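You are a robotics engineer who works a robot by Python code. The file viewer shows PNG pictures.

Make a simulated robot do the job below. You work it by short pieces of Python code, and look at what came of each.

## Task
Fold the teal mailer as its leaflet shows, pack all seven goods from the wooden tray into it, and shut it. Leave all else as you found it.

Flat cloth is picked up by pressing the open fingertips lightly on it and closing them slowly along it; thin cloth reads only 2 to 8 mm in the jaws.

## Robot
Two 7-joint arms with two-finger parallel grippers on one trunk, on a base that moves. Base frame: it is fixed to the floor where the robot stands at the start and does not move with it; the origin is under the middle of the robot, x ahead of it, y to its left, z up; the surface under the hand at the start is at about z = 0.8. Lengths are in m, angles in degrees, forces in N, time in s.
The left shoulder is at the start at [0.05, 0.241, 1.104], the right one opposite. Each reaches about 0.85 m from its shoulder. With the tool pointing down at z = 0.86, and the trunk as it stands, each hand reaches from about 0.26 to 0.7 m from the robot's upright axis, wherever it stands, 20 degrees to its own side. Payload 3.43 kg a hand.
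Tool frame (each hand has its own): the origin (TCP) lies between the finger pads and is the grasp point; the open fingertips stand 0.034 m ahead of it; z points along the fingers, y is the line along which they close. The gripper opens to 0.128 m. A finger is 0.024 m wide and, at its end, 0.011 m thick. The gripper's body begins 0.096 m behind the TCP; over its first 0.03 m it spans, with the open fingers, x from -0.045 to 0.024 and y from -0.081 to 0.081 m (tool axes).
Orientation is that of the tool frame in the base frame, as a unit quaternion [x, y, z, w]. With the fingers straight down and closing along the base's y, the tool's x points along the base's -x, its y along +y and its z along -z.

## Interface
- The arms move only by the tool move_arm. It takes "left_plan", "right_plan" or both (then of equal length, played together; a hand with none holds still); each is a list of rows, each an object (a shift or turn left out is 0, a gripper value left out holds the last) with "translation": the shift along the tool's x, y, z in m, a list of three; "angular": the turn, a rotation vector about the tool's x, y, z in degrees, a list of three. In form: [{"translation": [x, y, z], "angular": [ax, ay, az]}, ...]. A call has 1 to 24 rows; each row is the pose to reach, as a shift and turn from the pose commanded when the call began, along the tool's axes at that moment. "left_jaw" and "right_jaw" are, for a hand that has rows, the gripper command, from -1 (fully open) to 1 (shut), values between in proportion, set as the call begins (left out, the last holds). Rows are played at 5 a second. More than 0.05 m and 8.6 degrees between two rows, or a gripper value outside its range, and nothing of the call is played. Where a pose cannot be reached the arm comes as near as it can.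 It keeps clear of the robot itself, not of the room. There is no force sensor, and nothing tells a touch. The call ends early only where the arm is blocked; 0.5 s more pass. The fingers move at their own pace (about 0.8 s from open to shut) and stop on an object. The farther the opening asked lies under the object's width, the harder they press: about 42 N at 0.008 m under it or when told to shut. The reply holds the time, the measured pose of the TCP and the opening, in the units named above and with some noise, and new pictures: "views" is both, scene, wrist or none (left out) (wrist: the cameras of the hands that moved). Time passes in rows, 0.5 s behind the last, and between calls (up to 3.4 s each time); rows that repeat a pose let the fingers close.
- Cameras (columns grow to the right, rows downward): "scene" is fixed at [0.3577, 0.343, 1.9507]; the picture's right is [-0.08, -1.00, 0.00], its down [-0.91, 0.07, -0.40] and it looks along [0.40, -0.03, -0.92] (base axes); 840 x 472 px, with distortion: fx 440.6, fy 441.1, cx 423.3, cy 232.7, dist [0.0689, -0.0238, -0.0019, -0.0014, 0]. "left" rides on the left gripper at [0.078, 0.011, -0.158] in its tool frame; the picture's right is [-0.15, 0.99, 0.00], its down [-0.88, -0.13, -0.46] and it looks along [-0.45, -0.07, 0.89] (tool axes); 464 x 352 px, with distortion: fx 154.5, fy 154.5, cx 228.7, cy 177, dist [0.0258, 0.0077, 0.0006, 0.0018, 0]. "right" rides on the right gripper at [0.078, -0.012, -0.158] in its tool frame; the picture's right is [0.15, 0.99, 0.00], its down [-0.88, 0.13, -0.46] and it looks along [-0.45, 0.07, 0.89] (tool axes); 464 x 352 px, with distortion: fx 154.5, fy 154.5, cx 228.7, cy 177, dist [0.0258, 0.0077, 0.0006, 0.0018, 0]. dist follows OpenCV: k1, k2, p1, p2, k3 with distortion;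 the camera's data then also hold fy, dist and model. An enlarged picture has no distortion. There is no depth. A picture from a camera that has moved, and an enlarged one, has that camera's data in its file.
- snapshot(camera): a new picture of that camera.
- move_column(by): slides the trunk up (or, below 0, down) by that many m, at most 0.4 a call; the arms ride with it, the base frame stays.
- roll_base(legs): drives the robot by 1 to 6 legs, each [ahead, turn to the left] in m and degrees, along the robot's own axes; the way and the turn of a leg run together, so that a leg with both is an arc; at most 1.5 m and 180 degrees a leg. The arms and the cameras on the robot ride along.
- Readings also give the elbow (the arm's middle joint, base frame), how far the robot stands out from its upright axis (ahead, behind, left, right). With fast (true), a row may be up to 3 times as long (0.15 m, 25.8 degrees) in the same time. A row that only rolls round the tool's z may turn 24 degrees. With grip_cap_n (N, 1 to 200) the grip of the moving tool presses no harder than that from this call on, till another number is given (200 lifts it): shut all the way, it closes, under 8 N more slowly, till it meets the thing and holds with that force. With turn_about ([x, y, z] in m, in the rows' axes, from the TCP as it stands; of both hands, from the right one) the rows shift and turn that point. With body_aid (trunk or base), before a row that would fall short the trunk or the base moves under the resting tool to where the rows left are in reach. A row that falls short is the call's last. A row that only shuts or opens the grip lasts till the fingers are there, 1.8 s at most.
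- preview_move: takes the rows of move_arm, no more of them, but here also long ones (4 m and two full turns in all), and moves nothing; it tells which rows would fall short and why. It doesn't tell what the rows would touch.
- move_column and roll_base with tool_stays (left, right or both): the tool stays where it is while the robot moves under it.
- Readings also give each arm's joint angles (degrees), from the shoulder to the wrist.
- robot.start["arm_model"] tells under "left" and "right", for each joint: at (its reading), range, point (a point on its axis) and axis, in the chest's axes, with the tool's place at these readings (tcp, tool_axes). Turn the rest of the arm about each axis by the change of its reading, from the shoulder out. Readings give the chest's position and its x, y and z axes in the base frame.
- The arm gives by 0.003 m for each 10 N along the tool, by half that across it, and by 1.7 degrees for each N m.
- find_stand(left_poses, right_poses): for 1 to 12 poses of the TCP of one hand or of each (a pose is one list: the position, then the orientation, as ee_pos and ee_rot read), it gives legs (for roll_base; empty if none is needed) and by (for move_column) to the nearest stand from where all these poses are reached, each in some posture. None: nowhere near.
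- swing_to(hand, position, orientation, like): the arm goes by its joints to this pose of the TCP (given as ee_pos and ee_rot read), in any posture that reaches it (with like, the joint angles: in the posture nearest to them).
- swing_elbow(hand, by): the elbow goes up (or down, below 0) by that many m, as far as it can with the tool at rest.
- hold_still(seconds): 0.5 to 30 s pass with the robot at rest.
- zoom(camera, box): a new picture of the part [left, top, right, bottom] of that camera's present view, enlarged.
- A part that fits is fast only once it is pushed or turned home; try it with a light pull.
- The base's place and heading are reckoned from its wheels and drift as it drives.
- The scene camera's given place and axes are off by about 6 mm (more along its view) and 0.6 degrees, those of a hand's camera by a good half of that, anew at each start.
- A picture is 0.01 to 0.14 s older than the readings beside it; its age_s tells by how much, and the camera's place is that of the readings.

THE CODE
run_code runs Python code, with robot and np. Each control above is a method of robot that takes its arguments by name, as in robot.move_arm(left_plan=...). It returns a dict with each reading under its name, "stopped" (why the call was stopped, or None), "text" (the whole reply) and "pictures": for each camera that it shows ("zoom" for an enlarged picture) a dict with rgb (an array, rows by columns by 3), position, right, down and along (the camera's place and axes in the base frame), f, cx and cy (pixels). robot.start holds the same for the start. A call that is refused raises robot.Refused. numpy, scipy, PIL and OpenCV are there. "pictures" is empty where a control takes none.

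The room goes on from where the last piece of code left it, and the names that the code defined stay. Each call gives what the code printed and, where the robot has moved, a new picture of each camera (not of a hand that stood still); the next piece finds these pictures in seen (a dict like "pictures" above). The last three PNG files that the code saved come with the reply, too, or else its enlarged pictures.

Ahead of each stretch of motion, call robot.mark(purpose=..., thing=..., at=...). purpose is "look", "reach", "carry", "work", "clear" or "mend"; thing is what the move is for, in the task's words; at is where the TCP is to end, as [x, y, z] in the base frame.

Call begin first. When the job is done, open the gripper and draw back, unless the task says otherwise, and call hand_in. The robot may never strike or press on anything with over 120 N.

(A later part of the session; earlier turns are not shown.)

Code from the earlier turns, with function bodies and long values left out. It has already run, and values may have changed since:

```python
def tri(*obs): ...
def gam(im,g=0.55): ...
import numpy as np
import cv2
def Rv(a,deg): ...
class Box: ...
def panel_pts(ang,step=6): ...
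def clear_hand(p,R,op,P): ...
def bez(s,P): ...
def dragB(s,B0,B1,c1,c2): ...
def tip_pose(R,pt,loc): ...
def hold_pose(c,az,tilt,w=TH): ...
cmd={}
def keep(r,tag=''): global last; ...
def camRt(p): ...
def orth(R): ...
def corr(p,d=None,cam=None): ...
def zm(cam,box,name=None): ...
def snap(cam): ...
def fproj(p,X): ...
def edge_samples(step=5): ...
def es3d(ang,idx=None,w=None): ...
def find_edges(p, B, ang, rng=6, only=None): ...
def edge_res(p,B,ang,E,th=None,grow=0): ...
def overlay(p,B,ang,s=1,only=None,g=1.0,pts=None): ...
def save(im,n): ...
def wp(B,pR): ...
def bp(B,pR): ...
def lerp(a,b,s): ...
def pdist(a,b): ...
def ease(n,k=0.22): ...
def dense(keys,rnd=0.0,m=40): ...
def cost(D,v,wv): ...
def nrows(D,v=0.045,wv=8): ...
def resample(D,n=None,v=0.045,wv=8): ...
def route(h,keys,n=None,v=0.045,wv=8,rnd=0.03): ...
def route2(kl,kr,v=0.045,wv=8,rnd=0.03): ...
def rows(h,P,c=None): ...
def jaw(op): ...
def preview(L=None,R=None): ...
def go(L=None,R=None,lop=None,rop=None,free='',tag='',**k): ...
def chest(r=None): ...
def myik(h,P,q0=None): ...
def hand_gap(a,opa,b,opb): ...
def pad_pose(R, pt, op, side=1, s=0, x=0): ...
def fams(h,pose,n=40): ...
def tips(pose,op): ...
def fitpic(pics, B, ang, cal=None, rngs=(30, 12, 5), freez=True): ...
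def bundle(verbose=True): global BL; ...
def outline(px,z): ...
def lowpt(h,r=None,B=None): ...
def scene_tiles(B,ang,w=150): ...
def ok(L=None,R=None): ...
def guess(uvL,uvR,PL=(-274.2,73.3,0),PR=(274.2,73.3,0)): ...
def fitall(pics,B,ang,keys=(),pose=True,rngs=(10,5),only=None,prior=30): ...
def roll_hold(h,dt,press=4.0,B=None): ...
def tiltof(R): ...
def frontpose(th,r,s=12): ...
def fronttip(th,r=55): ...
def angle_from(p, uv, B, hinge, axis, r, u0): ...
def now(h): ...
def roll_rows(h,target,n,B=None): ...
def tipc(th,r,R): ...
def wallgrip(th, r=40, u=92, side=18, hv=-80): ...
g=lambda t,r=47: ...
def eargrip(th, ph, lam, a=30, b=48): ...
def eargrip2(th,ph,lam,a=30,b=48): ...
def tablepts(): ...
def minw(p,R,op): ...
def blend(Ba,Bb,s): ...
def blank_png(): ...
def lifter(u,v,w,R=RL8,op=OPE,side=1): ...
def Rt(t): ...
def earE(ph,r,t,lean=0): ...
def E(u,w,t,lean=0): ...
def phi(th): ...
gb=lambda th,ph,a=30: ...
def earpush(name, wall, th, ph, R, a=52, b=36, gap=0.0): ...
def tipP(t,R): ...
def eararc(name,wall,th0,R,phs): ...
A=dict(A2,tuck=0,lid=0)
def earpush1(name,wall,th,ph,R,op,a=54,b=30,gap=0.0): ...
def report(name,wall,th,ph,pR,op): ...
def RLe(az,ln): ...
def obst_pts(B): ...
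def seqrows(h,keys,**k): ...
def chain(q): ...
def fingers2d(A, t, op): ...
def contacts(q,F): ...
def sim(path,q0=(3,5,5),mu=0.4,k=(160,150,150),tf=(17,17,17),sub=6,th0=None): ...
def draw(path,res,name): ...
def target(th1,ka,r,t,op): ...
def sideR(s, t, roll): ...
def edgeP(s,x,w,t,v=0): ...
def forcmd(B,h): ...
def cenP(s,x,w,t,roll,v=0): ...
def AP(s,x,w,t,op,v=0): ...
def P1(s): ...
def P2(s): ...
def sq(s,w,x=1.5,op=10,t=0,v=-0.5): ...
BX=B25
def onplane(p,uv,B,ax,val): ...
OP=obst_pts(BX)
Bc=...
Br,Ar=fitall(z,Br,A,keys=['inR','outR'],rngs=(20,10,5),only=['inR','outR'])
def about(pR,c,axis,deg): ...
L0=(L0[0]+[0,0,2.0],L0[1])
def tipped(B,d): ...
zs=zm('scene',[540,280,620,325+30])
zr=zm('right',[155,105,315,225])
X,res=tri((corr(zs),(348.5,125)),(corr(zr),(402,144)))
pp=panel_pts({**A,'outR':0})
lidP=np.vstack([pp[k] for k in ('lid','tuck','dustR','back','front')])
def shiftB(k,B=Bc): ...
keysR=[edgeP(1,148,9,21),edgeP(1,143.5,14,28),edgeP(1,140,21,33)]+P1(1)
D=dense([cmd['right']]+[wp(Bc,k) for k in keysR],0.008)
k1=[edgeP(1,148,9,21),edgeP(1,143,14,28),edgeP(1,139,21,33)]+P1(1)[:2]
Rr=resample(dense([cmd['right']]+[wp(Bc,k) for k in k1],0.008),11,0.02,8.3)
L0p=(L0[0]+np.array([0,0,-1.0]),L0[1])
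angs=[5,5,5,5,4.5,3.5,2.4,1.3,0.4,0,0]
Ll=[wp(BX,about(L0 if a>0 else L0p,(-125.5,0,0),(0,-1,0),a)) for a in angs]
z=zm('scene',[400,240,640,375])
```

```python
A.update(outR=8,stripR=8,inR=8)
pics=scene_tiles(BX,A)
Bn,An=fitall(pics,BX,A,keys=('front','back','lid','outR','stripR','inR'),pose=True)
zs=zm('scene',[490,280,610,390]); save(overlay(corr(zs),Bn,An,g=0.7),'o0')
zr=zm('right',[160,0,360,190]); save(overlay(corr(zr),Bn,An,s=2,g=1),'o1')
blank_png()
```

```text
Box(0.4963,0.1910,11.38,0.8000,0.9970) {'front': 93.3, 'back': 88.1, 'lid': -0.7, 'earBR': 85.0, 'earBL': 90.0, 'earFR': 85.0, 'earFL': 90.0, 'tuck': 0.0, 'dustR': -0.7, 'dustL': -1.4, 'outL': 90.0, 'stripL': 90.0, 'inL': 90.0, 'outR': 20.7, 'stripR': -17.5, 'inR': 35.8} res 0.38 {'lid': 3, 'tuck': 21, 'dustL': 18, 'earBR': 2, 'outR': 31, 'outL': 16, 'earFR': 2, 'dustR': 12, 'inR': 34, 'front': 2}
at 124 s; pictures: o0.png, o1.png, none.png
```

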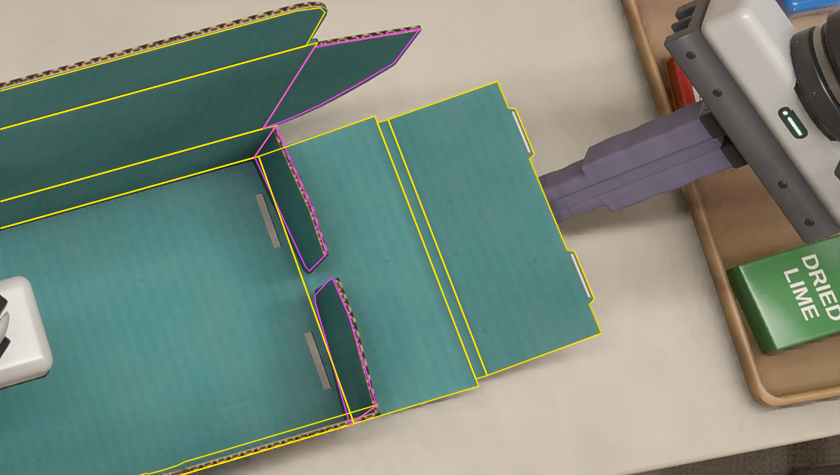

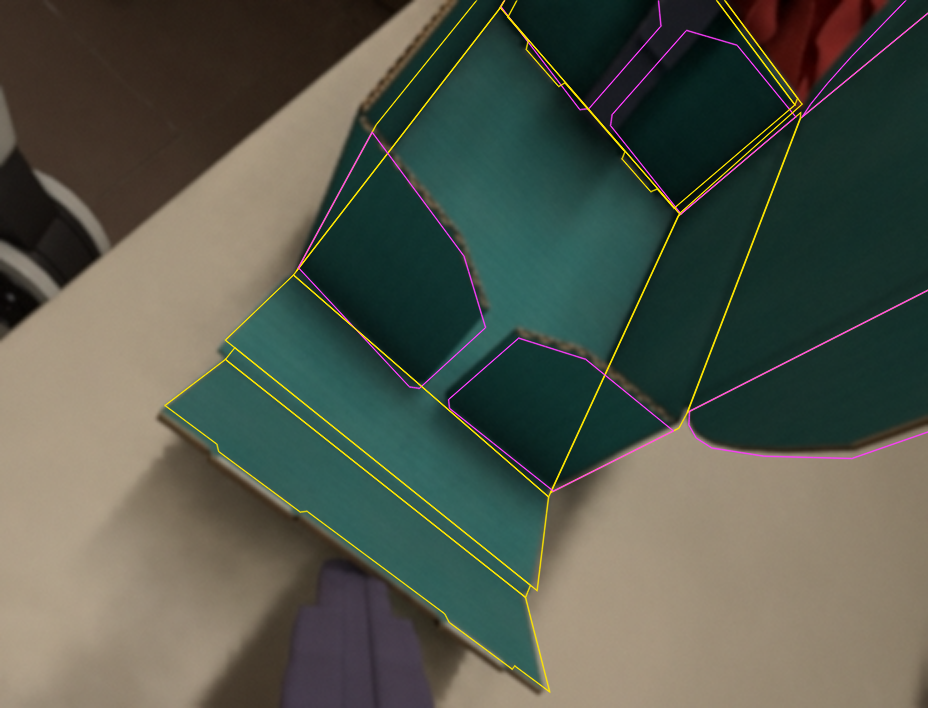

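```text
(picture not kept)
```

```python
Bc=Box(0.4960,0.1890,11.7,0.8,0.997)
robot.mark(purpose='work',thing='right side wall of the mailer',at=[float(x) for x in wp(Bc,P2(1)[2])[0]])
Rr=route('right',[wp(Bc,k) for k in P1(1)[2:]],v=0.02,wv=8.3,rnd=0.01)
print(len(Rr))
if ok(None,Rr): go(None,Rr,tag='liftR')
Rr=route('right',[wp(Bc,k) for k in P2(1)[:3]],v=0.016,wv=6,rnd=0.01)
Rr=[cmd['right']]+Rr;print(len(Rr))
if ok(None,Rr): go(None,Rr,rop=58,tag='rollR1')
z=zm('scene',[440,260,620,385]); save(gam(z['rgb'],0.7),'o0')
zr=zm('right',[130,60,330,210]); save(cv2.resize(gam(zr['rgb'],0.7),None,fx=2,fy=2),'o1')
zl=zm('left',[0,90,140,260]); save(cv2.resize(gam(zl['rgb'],0.7),None,fx=2,fy=2),'o2')
```

```text
9
L   box [-122.5    1.    40.6] err [-2.7  0.5  1.1] [ 0.39  0.42 -0.19] op 8.6 q [ 75  31 -74  93  77 -98  51]
R * box [198.6  -5.2 131.1] err [-0.4 -1.7  3.5] [ 0.09 -0.15 -0.01] op 0.1 q [  83   67  -80  112  -66   63 -133]
["right joints allow a turn about the tool's z of: [330.0, -40.0]"]
7
L   box [-122.2    1.1   40.6] err [-2.3  0.6  1.1] [ 0.39  0.42 -0.19] op 8.6 q [ 75  31 -74  93  77 -98  51]
R * box [121.1  -4.3 115. ] err [-2.2 -1.1  1.8] [ 0.14 -0.16  0.15] op 58.1 q [  91   46  -87  109  -79   70 -111]
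["right joints allow a turn about the tool's z of: [310.0, -60.0]"]
at 128 s; pictures: scene, right, o0.png, o1.png, o2.png
```

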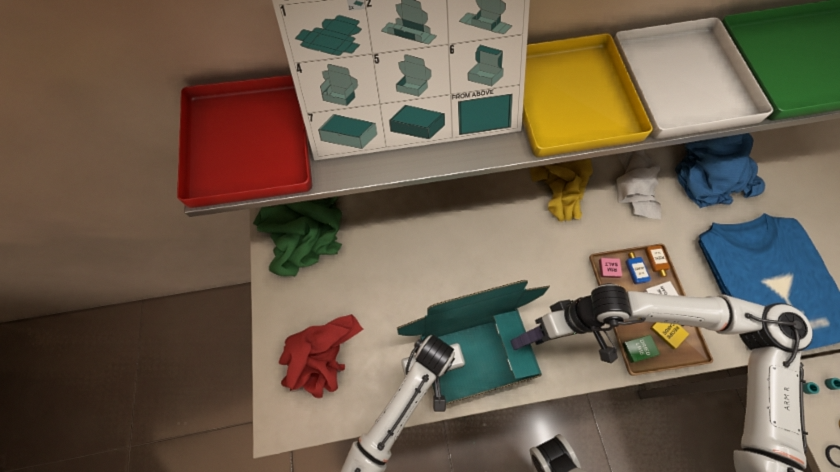

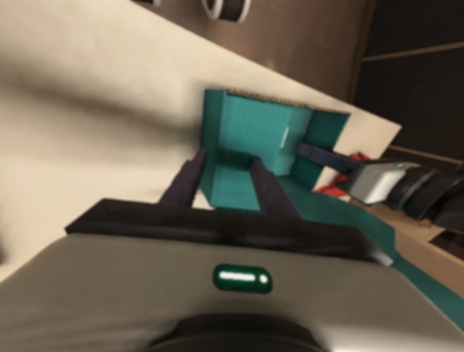

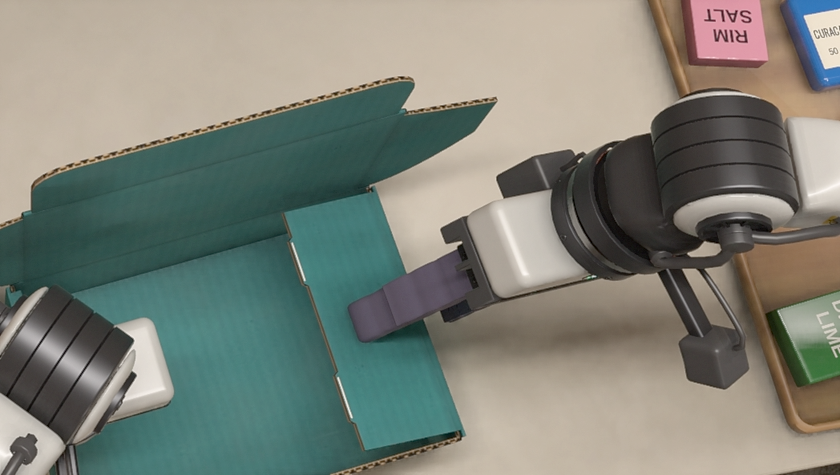

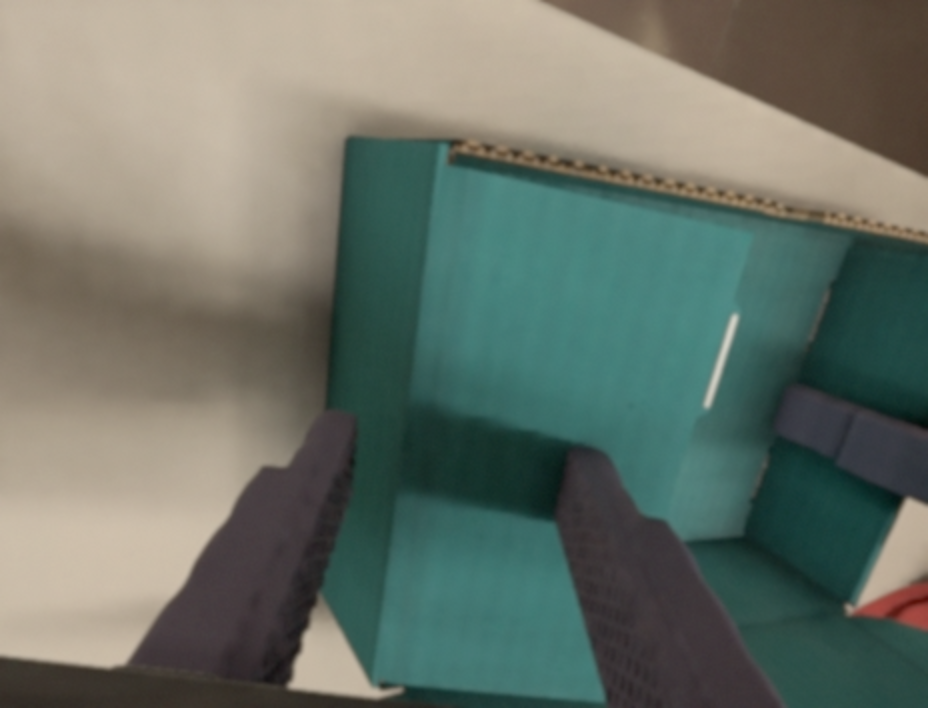

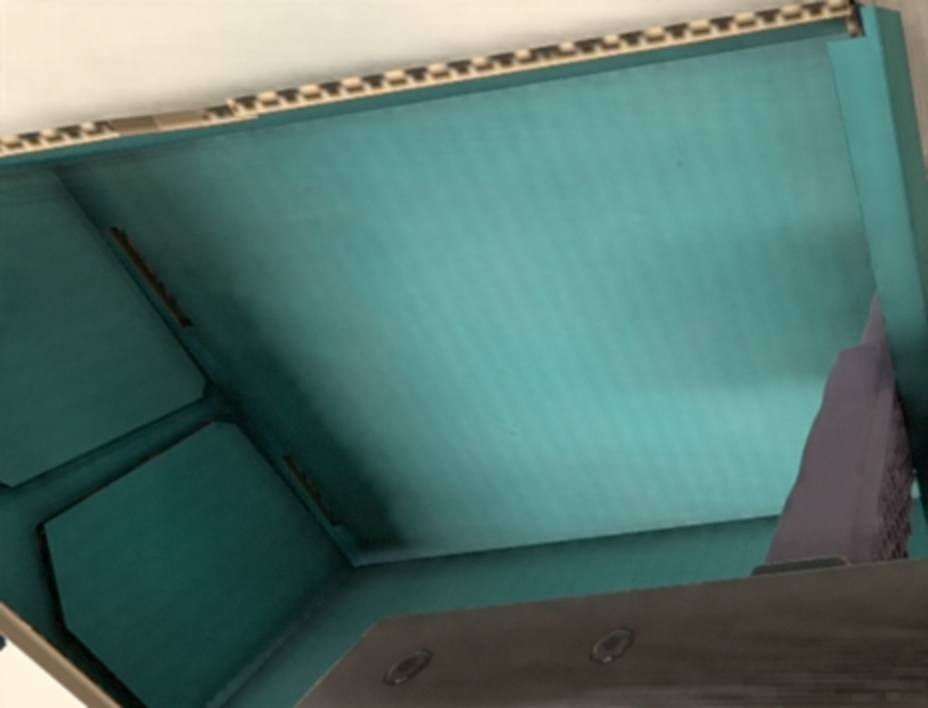

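```python
robot.mark(purpose='work',thing='right inner wall of the mailer',at=[float(x) for x in wp(Bc,AP(1,3,9,0,23))[0]])
ks=[AP(1,6.5,61,18,58),AP(1,6,54,11,58),AP(1,7,48,5,58),AP(1,8,42,0,58)]
Rr=route('right',[wp(Bc,k) for k in ks],v=0.012,wv=5,rnd=0.008);print(len(Rr))
if ok(None,Rr): go(None,Rr,rop=58,tag='rollR2')
z=zm('scene',[440,260,620,385]); save(gam(z['rgb'],0.7),'o0')
zr=zm('right',[130,60,330,210]); save(cv2.resize(gam(zr['rgb'],0.7),None,fx=2,fy=2),'o1')
zl=zm('left',[0,90,140,260]); save(cv2.resize(gam(zl['rgb'],0.7),None,fx=2,fy=2),'o2')
```

```text
7
L   box [-122.2    1.1   40.6] err [-2.3  0.6  1.1] [ 0.4   0.53 -0.08] op 8.6 q [ 75  31 -74  93  77 -98  51]
R * box [103.6  -5.7  78.9] err [-1.  -2.6  2.9] [-0.   -0.    0.12] op 58.0 q [  96   25  -97   97  -85   85 -101]
["right joints allow a turn about the tool's z of: [290.0, -70.0]"]
at 130 s; pictures: scene, right, o0.png, o1.png, o2.png
```

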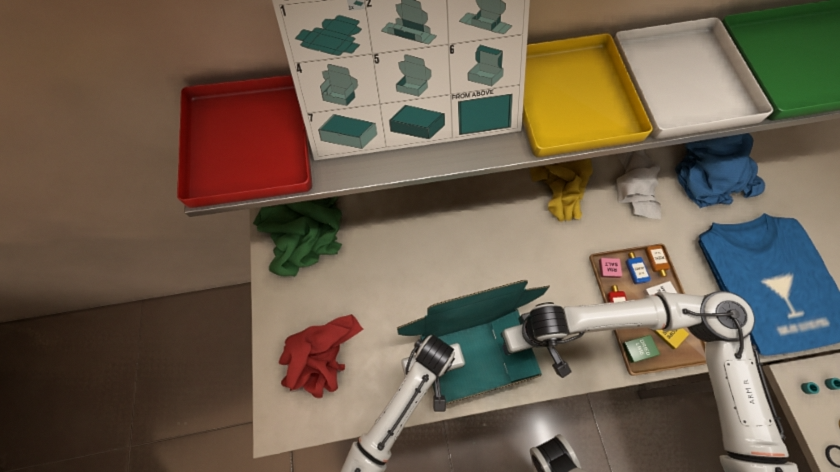

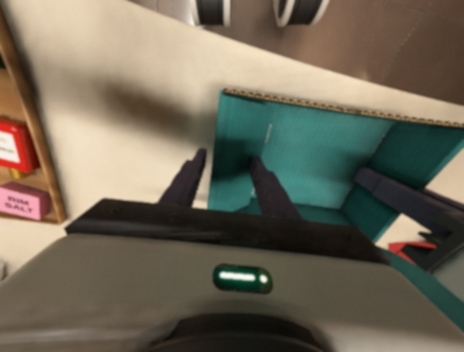

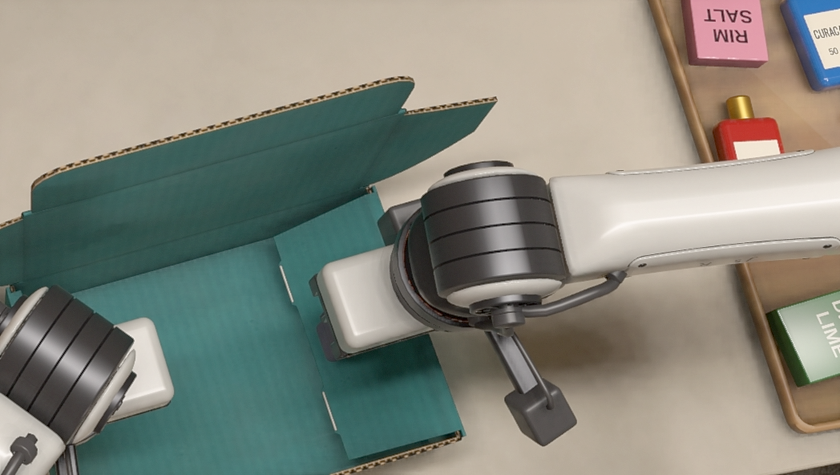

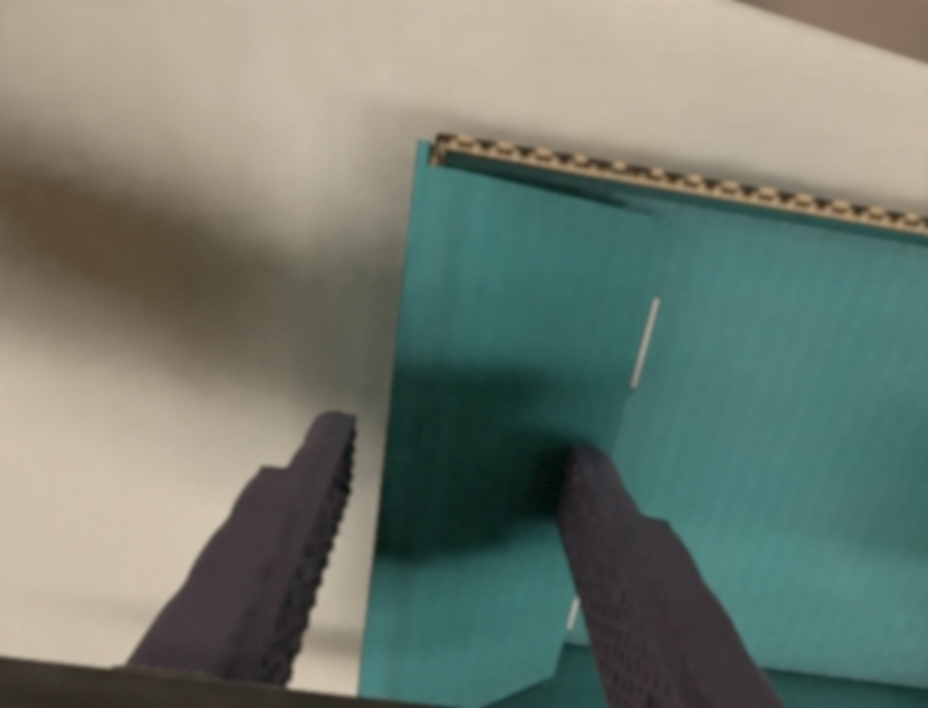

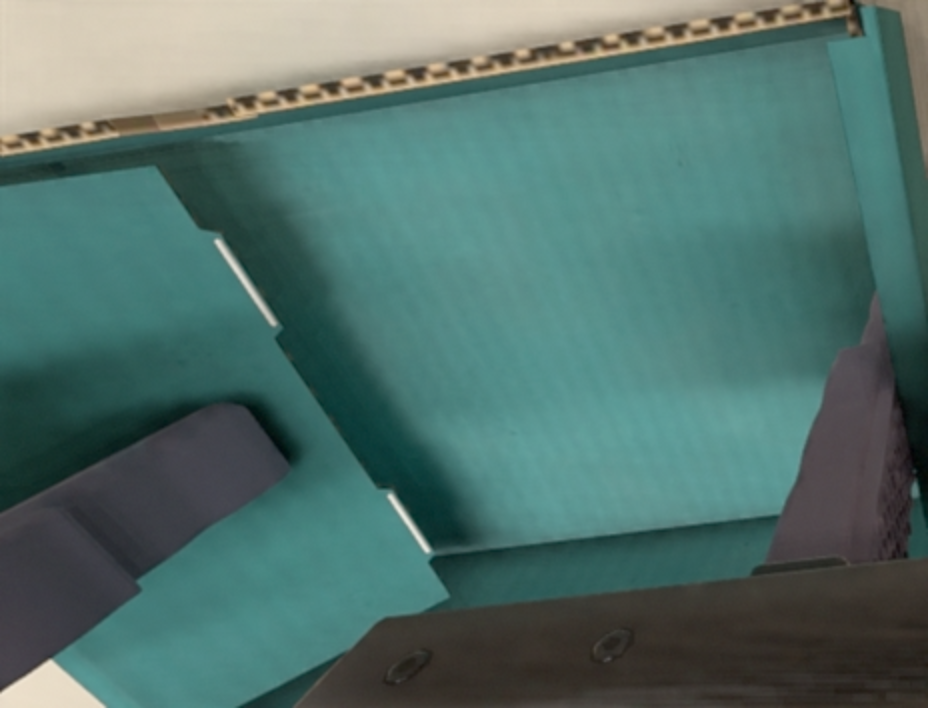

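```python
Rr=route('right',[wp(Bc,AP(1,15,36,0,58)),wp(Bc,AP(1,20.5,30,0,58))],n=3,rnd=0.005)
go(None,Rr,rop=58,tag='rollR3')
Rr=[cmd['right']]+route('right',[wp(Bc,AP(1,3.0,8,0,23))],n=4)
go(None,Rr,rop=23,tag='rollR4')
print(np.round(lowpt('right',B=Bc),1))
z=zm('scene',[440,260,620,385]); save(gam(z['rgb'],0.7),'o0')
zr=zm('right',[170,70,310,210]); save(cv2.resize(gam(zr['rgb'],0.7),None,fx=2,fy=2),'o1')
zl=zm('left',[0,120,120,240]); save(cv2.resize(gam(zl['rgb'],0.7),None,fx=2,fy=2),'o2')
```

```text
L   box [-121.1    1.7   42. ] err [-1.3  1.2  2.5] [ 0.4   0.53 -0.08] op 8.6 q [ 75  31 -74  93  77 -98  51]
R * box [116.8  -4.9  66.7] err [-0.3 -1.7  2.7] [0.14 0.22 0.01] op 58.1 q [  95   28  -98   99  -86   84 -101]
["right joints allow a turn about the tool's z of: [270.0, -70.0]"]
L   box [-120.3    0.7   41.3] err [-0.5  0.2  1.8] [0.48 0.18 0.15] op 8.6 q [ 75  31 -74  93  77 -98  51]
R * box [113.4  -4.5  49.9] err [-3.7 -1.3  7.8] [0.2  0.79 0.12] op 25.1 q [  94   28  -98   99  -88   82 -101]
["right joints allow a turn about the tool's z of: [270.0, -70.0]"]
[[123.9 -13.2  15.5]
 [123.9  10.8  15.6]
 [ 98.8 -13.3  15.9]
 [ 98.7  10.8  16. ]]
at 133 s; pictures: scene, right, o0.png, o1.png, o2.png
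```

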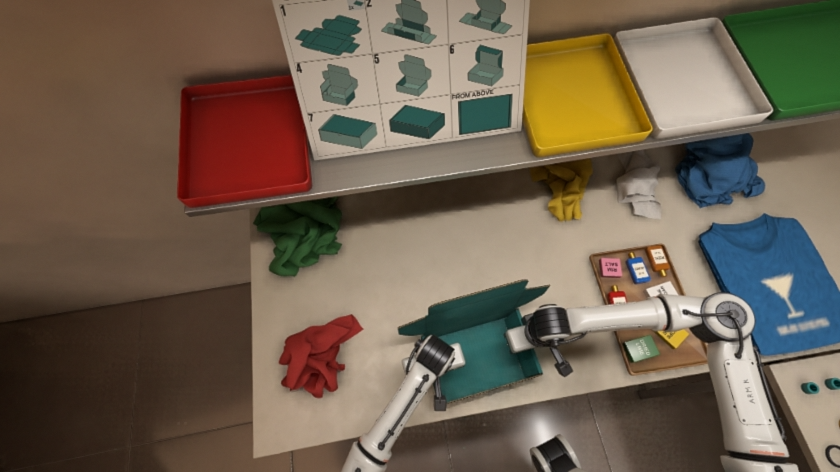

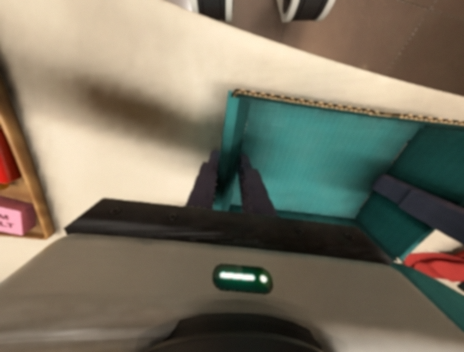

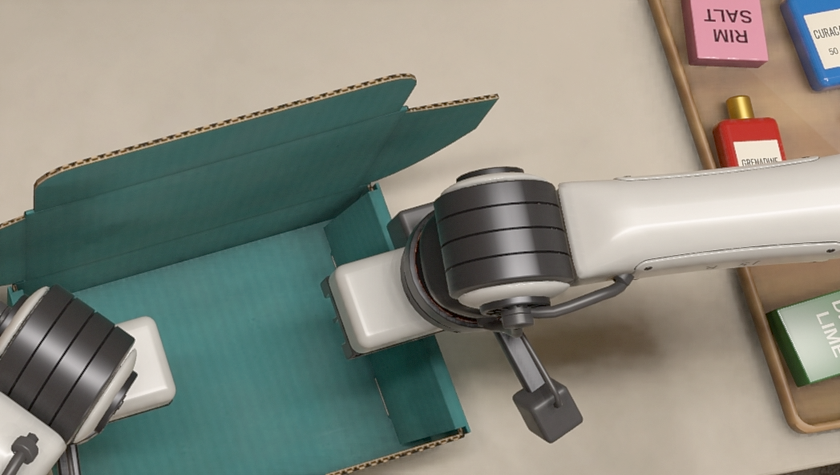

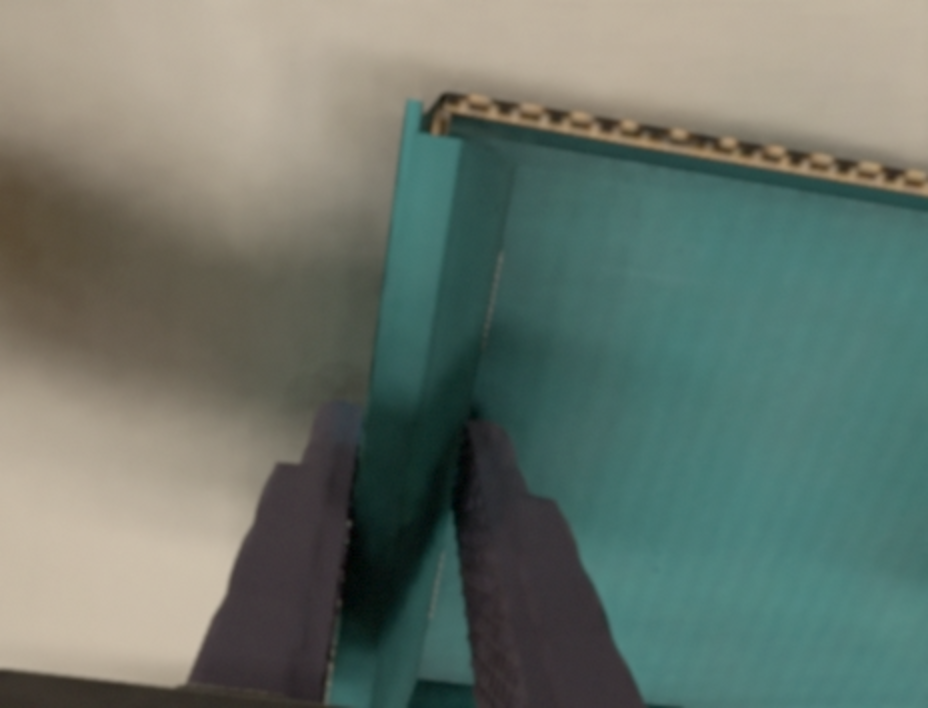

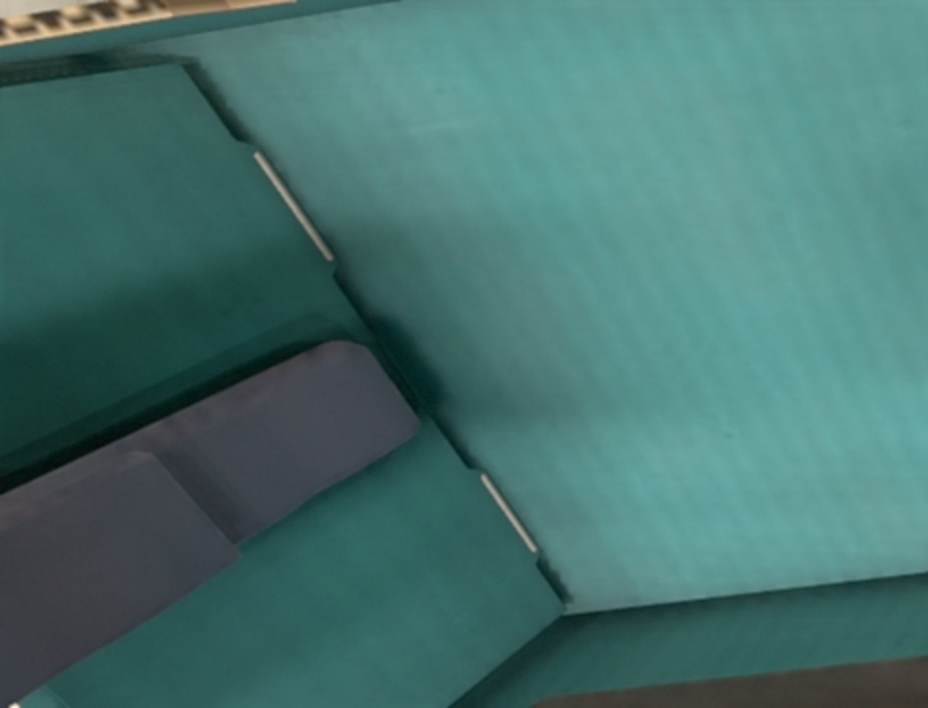

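```python
a=wp(Bc,cenP(1,-7.5,13.5,0,90));b=wp(Bc,cenP(1,-4,14,0,90));c=wp(Bc,cenP(1,-3,14,0,90))
robot.mark(purpose='work',thing='right inner wall: tabs into their slots',at=[float(x) for x in c[0]])
go(None,[a,b,c],rop=0,tag='sqR')
print(np.round(lowpt('right',B=Bc),1))
z=zm('scene',[440,260,620,385]); save(gam(z['rgb'],0.7),'o0')
zr=zm('right',[170,70,310,210]); save(cv2.resize(gam(zr['rgb'],0.7),None,fx=2,fy=2),'o1')
zl=zm('left',[0,120,120,240]); save(cv2.resize(gam(zl['rgb'],0.7),None,fx=2,fy=2),'o2')
```

```text
L   box [-117.9    0.4   41.8] err [ 1.9 -0.1  2.3] [ 0.49  0.29 -0.08] op 8.6 q [ 75  31 -74  93  77 -98  51]
R * box [121.2  -4.4  49. ] err [-1.4 -1.2  1. ] [-0.01 -0.11 -0.11] op 8.5 q [  94   28  -99   99  -88   83 -101]
["right joints allow a turn about the tool's z of: [270.0, -70.0]"]
[[123.9 -13.3  15. ]
 [123.9  10.8  15. ]
 [115.4 -13.2  14.9]
 [115.4  10.8  14.9]]
at 134 s; pictures: scene, right, o0.png, o1.png, o2.png
```

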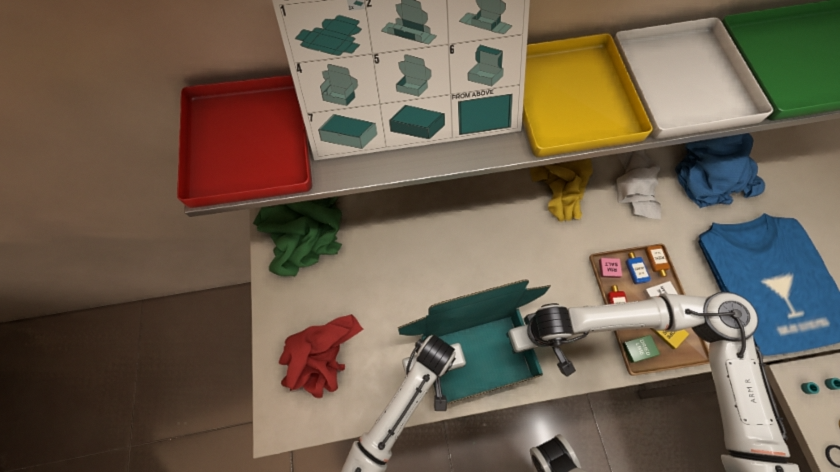

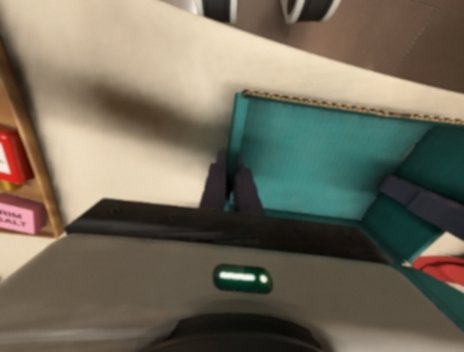

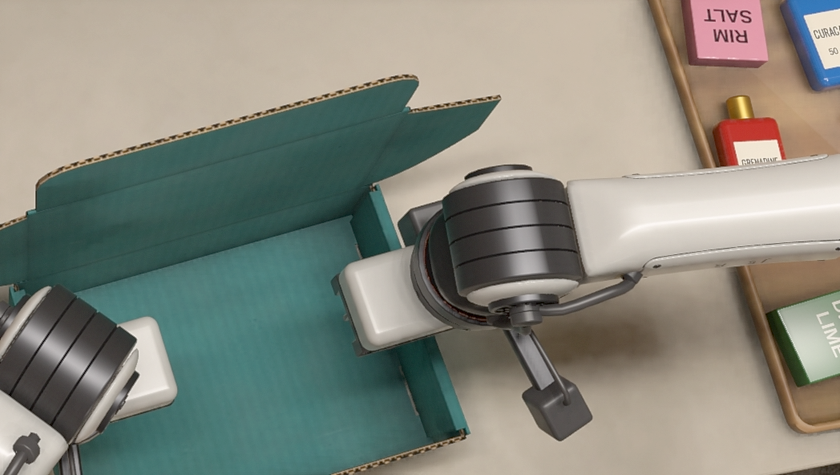

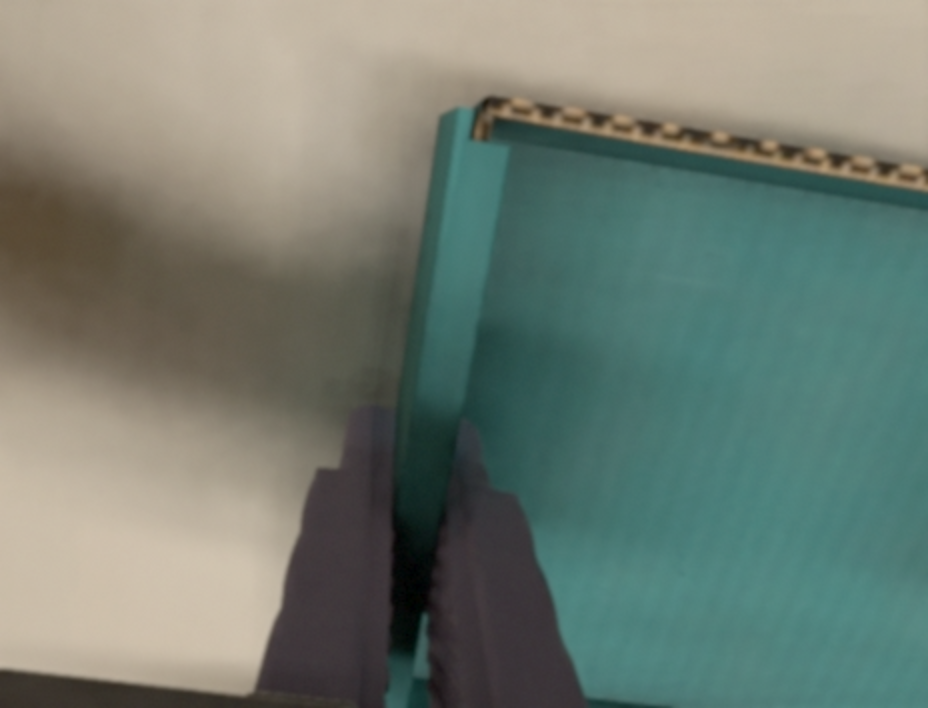

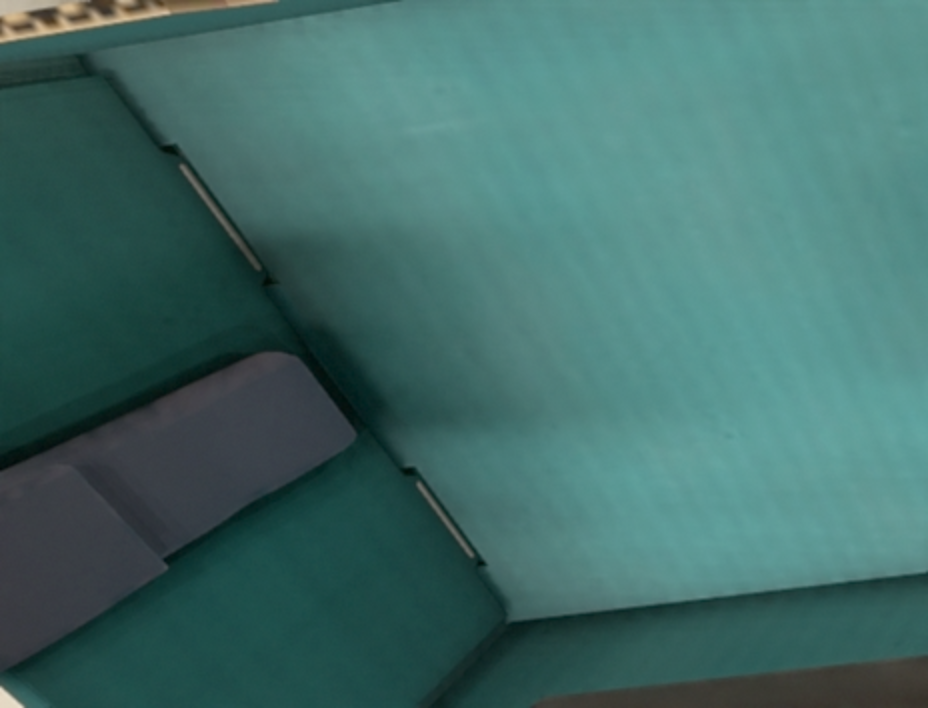

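```python
pr=snap('right');pl=snap('left')
def zoomat(cam,X,w,h=None):
    p=corr(snap(cam));q=fproj(p,X)[0];H,W=p['rgb'].shape[:2];h=h or w*H/W
    x0=np.clip(q[0]-w/2,0,W-w);y0=np.clip(q[1]-h/2,0,H-h)
    return zm(cam,[x0,y0,x0+w,y0+h])
ims=[]
for cam,s in (('right',-1),('left',1)):
    row=[]
    for v in (-42,42):
        z=zoomat(cam,BX.w((s*116,v,4)),50);row.append(cv2.resize(gam(z['rgb'],0.55),(464,352)))
    ims.append(np.hstack(row))
save(np.vstack(ims),'o0')
z=zoomat('scene',BX.w((116,-42,4)),40);z2=zoomat('scene',BX.w((116,42,4)),40);save(np.vstack([gam(z['rgb'],0.6)[:470],gam(z2['rgb'],0.6)[:470]]),'o1');blank_png()
```

```text
at 134 s; pictures: o0.png, o1.png, none.png
```

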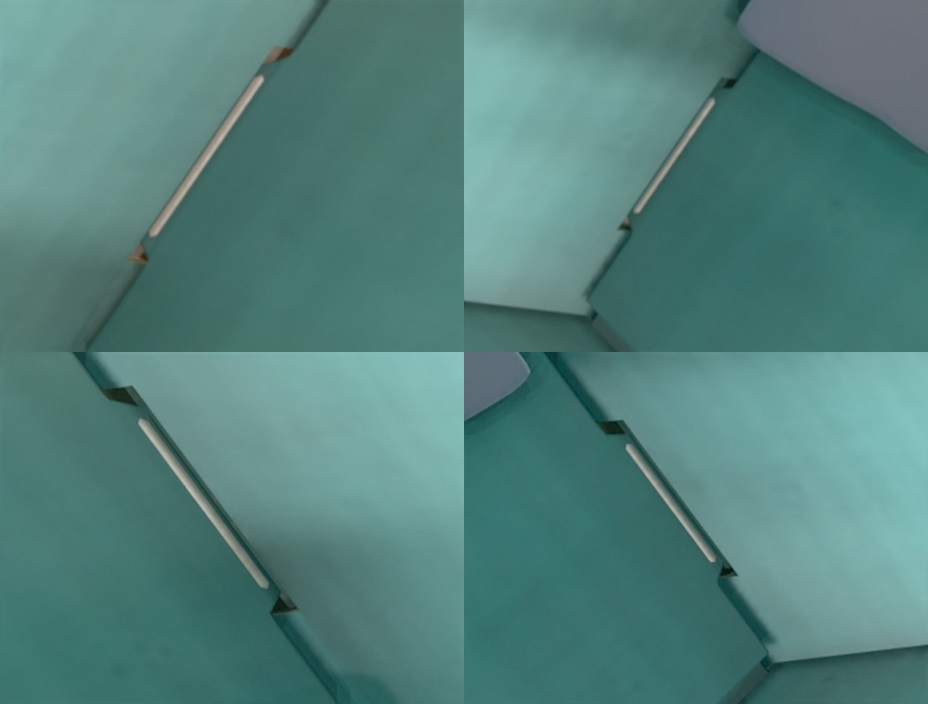

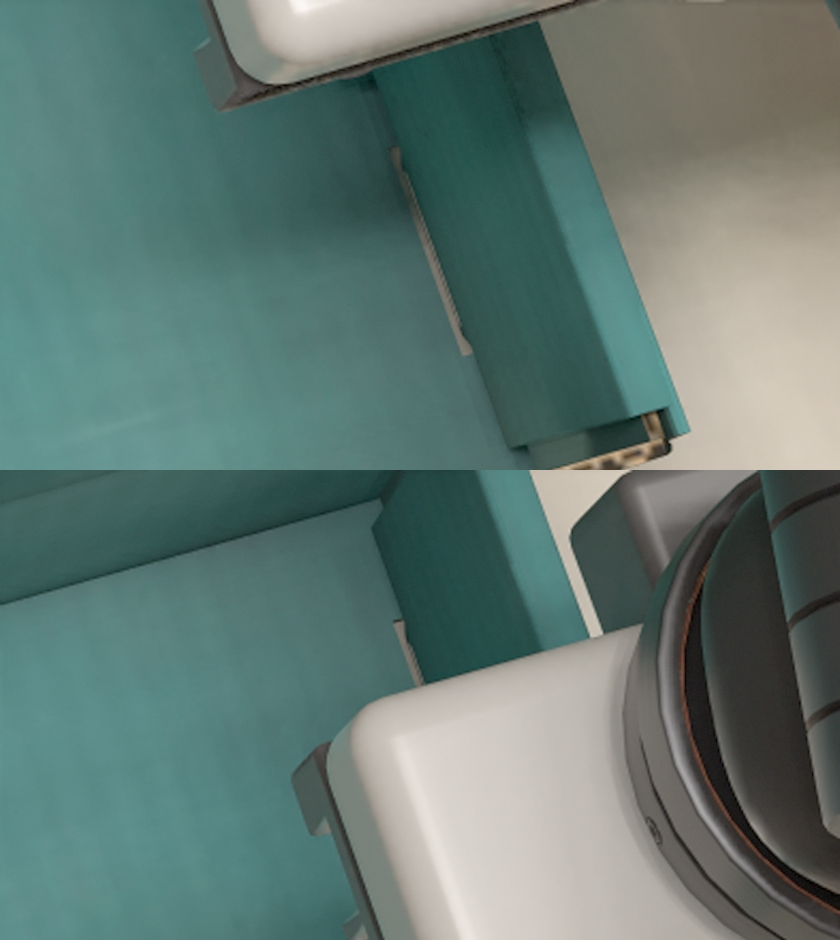

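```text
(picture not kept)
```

```python
def tabs(name='o0',w=50,B=None):
    B=B or BX;ims=[]
    for cam,s in (('right',-1),('left',1)):
        row=[]
        for v in (-42,42):
            z=zoomat(cam,B.w((s*116,v,4)),w);row.append(cv2.resize(gam(z['rgb'],0.55),(464,352)))
        ims.append(np.hstack(row))
    save(np.vstack(ims),name)
robot.mark(purpose='work',thing='both side walls: let the tabs drop',at=[float(x) for x in cmd['right'][0]])
l=(cmd['left'][0]+BX.R@np.array([0.0015,0,0.001]),cmd['left'][1]);r=(cmd['right'][0]+BX.R@np.array([-0.0005,0,0.0]),cmd['right'][1])
go([l,l],[r,r],lop=14,rop=14,tag='loosen')
tabs();blank_png();save(np.zeros((8,8,3),np.uint8),'none2')
```

```text
L * box [-119.7   -0.7   37. ] err [-1.4 -1.2 -3.5] [-0.01  1.04 -0.08] op 13.5 q [ 75  31 -75  93  76 -98  51]
R * box [119.8  -4.9  48.5] err [-2.3 -1.7  0.5] [-0.01 -0.11 -0.11] op 13.4 q [  94   28  -99   99  -88   83 -101]
["left joints allow a turn about the tool's z of: [220.0, -120.0]", "right joints allow a turn about the tool's z of: [270.0, -70.0]"]
at 135 s; pictures: scene, right, left, o0.png, none.png, none2.png
```

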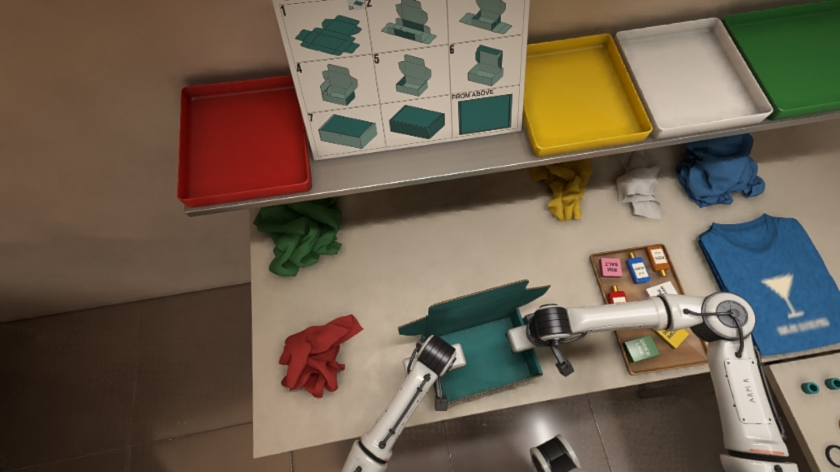

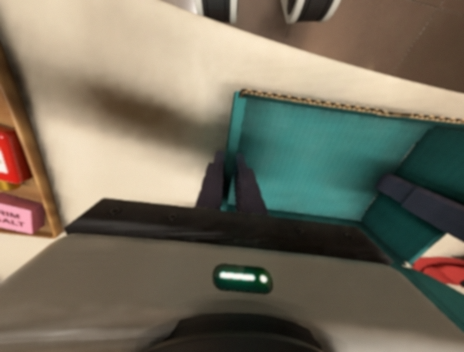

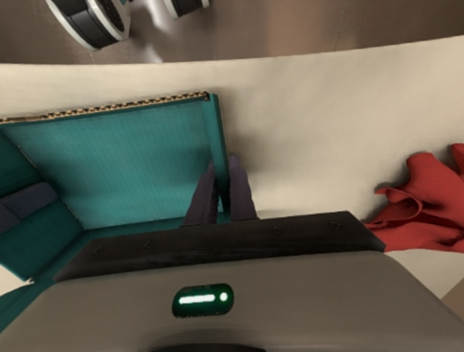

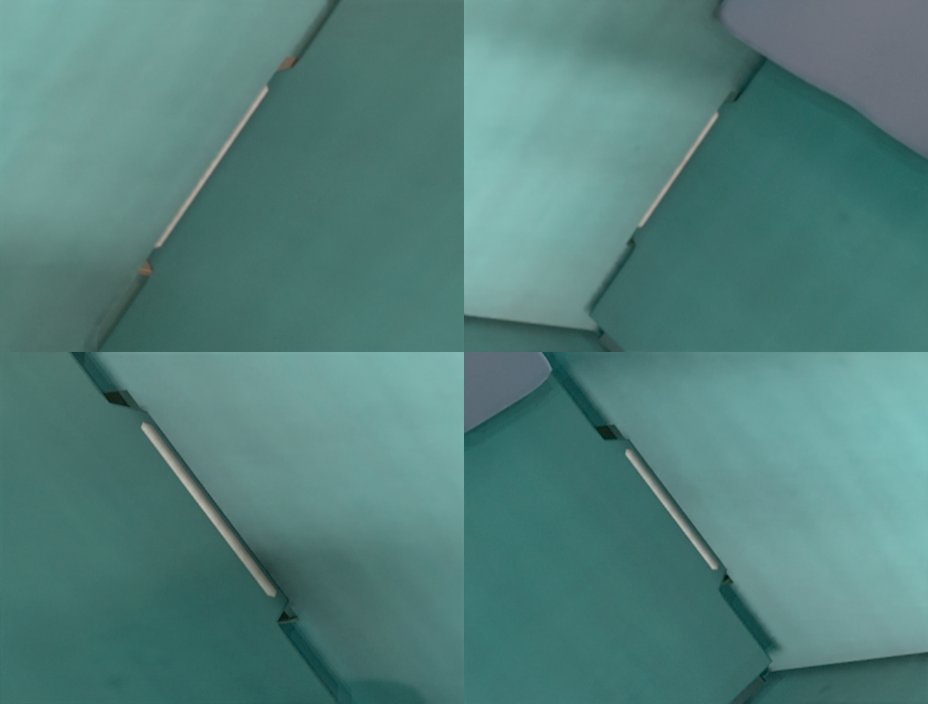

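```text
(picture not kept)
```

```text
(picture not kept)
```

```python
z1=zoomat('left',BX.w((116,-30,4)),26);z2=zoomat('left',BX.w((116,-10,14)),40)
z3=zoomat('right',BX.w((-116,-30,4)),26);z4=zoomat('right',BX.w((120,-76,72)),36)
save(np.vstack([np.hstack([cv2.resize(gam(z['rgb'],0.55),(464,352)) for z in zz]) for zz in ((z1,z2),(z3,z4))]),'o0')
z5=zoomat('left',BX.w((-120,-76,72)),36);z6=zoomat('scene',BX.w((118,-55,35)),36)
save(np.hstack([cv2.resize(gam(z5['rgb'],0.55),(464,352)),cv2.resize(gam(z6['rgb'],0.55),(626,352))]),'o1');blank_png()
```

```text
at 135 s; pictures: o0.png, o1.png, none.png
```

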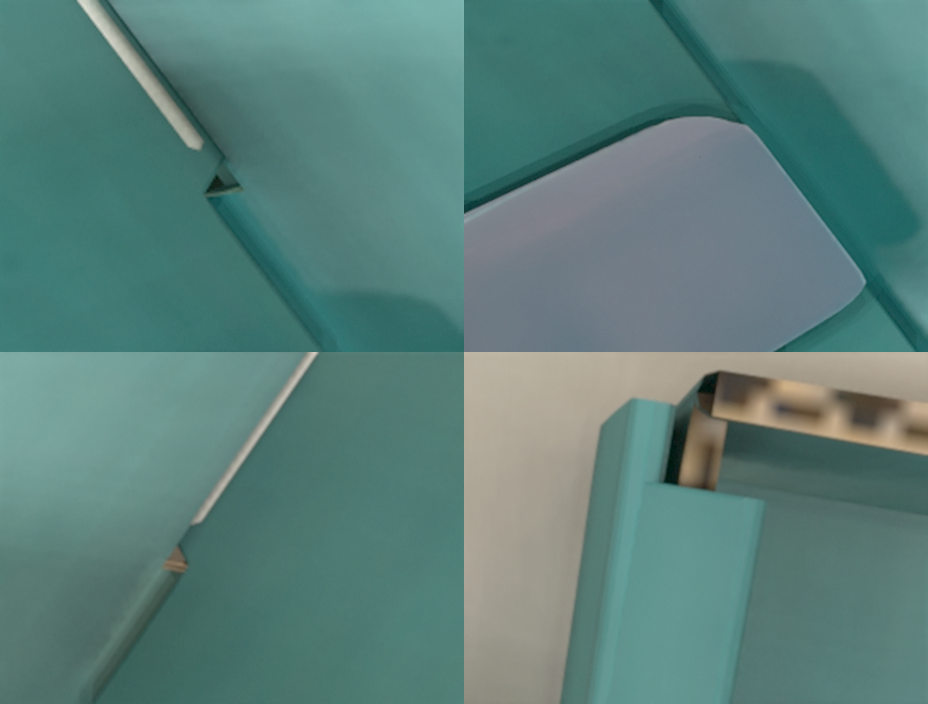

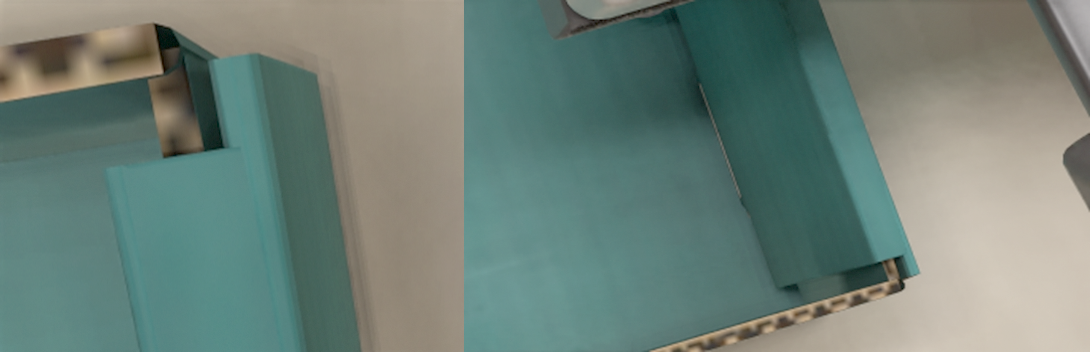

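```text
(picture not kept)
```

```python
def innerP(s,u,w,t,op,v,R0):
    R=Rv((0,s,0),t)@R0;yo=R[:,1]*np.sign(R[0,1])*s
    return (np.array([u,v,w])+yo*op/2-R[:,2]*34,R)
Rl0=bp(BX,cmd['left'])[1];Rr0=bp(BX,cmd['right'])[1]
vl=BX.b(cmd['left'][0])[1];vr=BX.b(cmd['right'][0])[1]
Ll=[innerP(-1,u,w,t,22,vl,Rl0) for u,w,t in ((-111.5,12,-2),(-113,17,-4),(-116.7,17,-4),(-116.7,14,-4),(-116.7,11,-4),(-116.7,8,-4))]
Rr=[innerP(1,u,w,t,22,vr,Rr0) for u,w,t in ((117,15,-2),(120,15,-4),(123.5,15,-4),(123.5,11,-4),(123.5,7,-4),(123.5,3.5,-4))]
print([np.round(x[0],1) for x in Ll],[np.round(x[0],1) for x in Rr])
Ll=[wp(BX,x) for x in Ll];Rr=[wp(BX,x) for x in Rr]
robot.mark(purpose='work',thing='inner walls: out against the ears and down',at=[float(x) for x in Rr[-1][0]])
go(Ll,Rr,lop=22,rop=22,tag='dragdown')
print(np.round(lowpt('left'),1),np.round(lowpt('right'),1))
tabs();blank_png();save(np.zeros((8,8,3),np.uint8),'none2')
```

```text
[array([-121.3,    0.5,   46.4]), array([-121.6,    0.5,   51.7]), array([-125.3,    0.5,   51.7]), array([-125.3,    0.5,   48.7]), array([-125.3,    0.5,   45.7]), array([-125.3,    0.5,   42.7])] [array([126.8,  -3.2,  49.4]), array([128.6,  -3.2,  49.7]), array([132.1,  -3.2,  49.7]), array([132.1,  -3.2,  45.7]), array([132.1,  -3.2,  41.7]), array([132.1,  -3.2,  38.2])]
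L * box [-121.3    0.9   43.3] err [4.  0.4 0.6] [ 0.29 -0.11 -0.19] op 22.3 q [  76   30  -76   92   75 -100   52]
R * box [126.2  -4.3  42.5] err [-5.9 -1.1  4.3] [ 0.    0.66 -0.22] op 22.6 q [  94   27 -100   98  -88   85 -101]
["left joints allow a turn about the tool's z of: [220.0, -120.0]", "right joints allow a turn about the tool's z of: [270.0, -70.0]"]
[[-112.5  -11.     8.5]
 [-112.4   13.1    8.6]
 [-134.8  -10.9   10. ]
 [-134.7   13.2   10.1]] [[139.4 -16.4   9.1]
 [139.6   7.6   9.1]
 [116.8 -16.3   7.8]
 [116.9   7.8   7.8]]
at 137 s; pictures: scene, right, left, o0.png, none.png, none2.png
```

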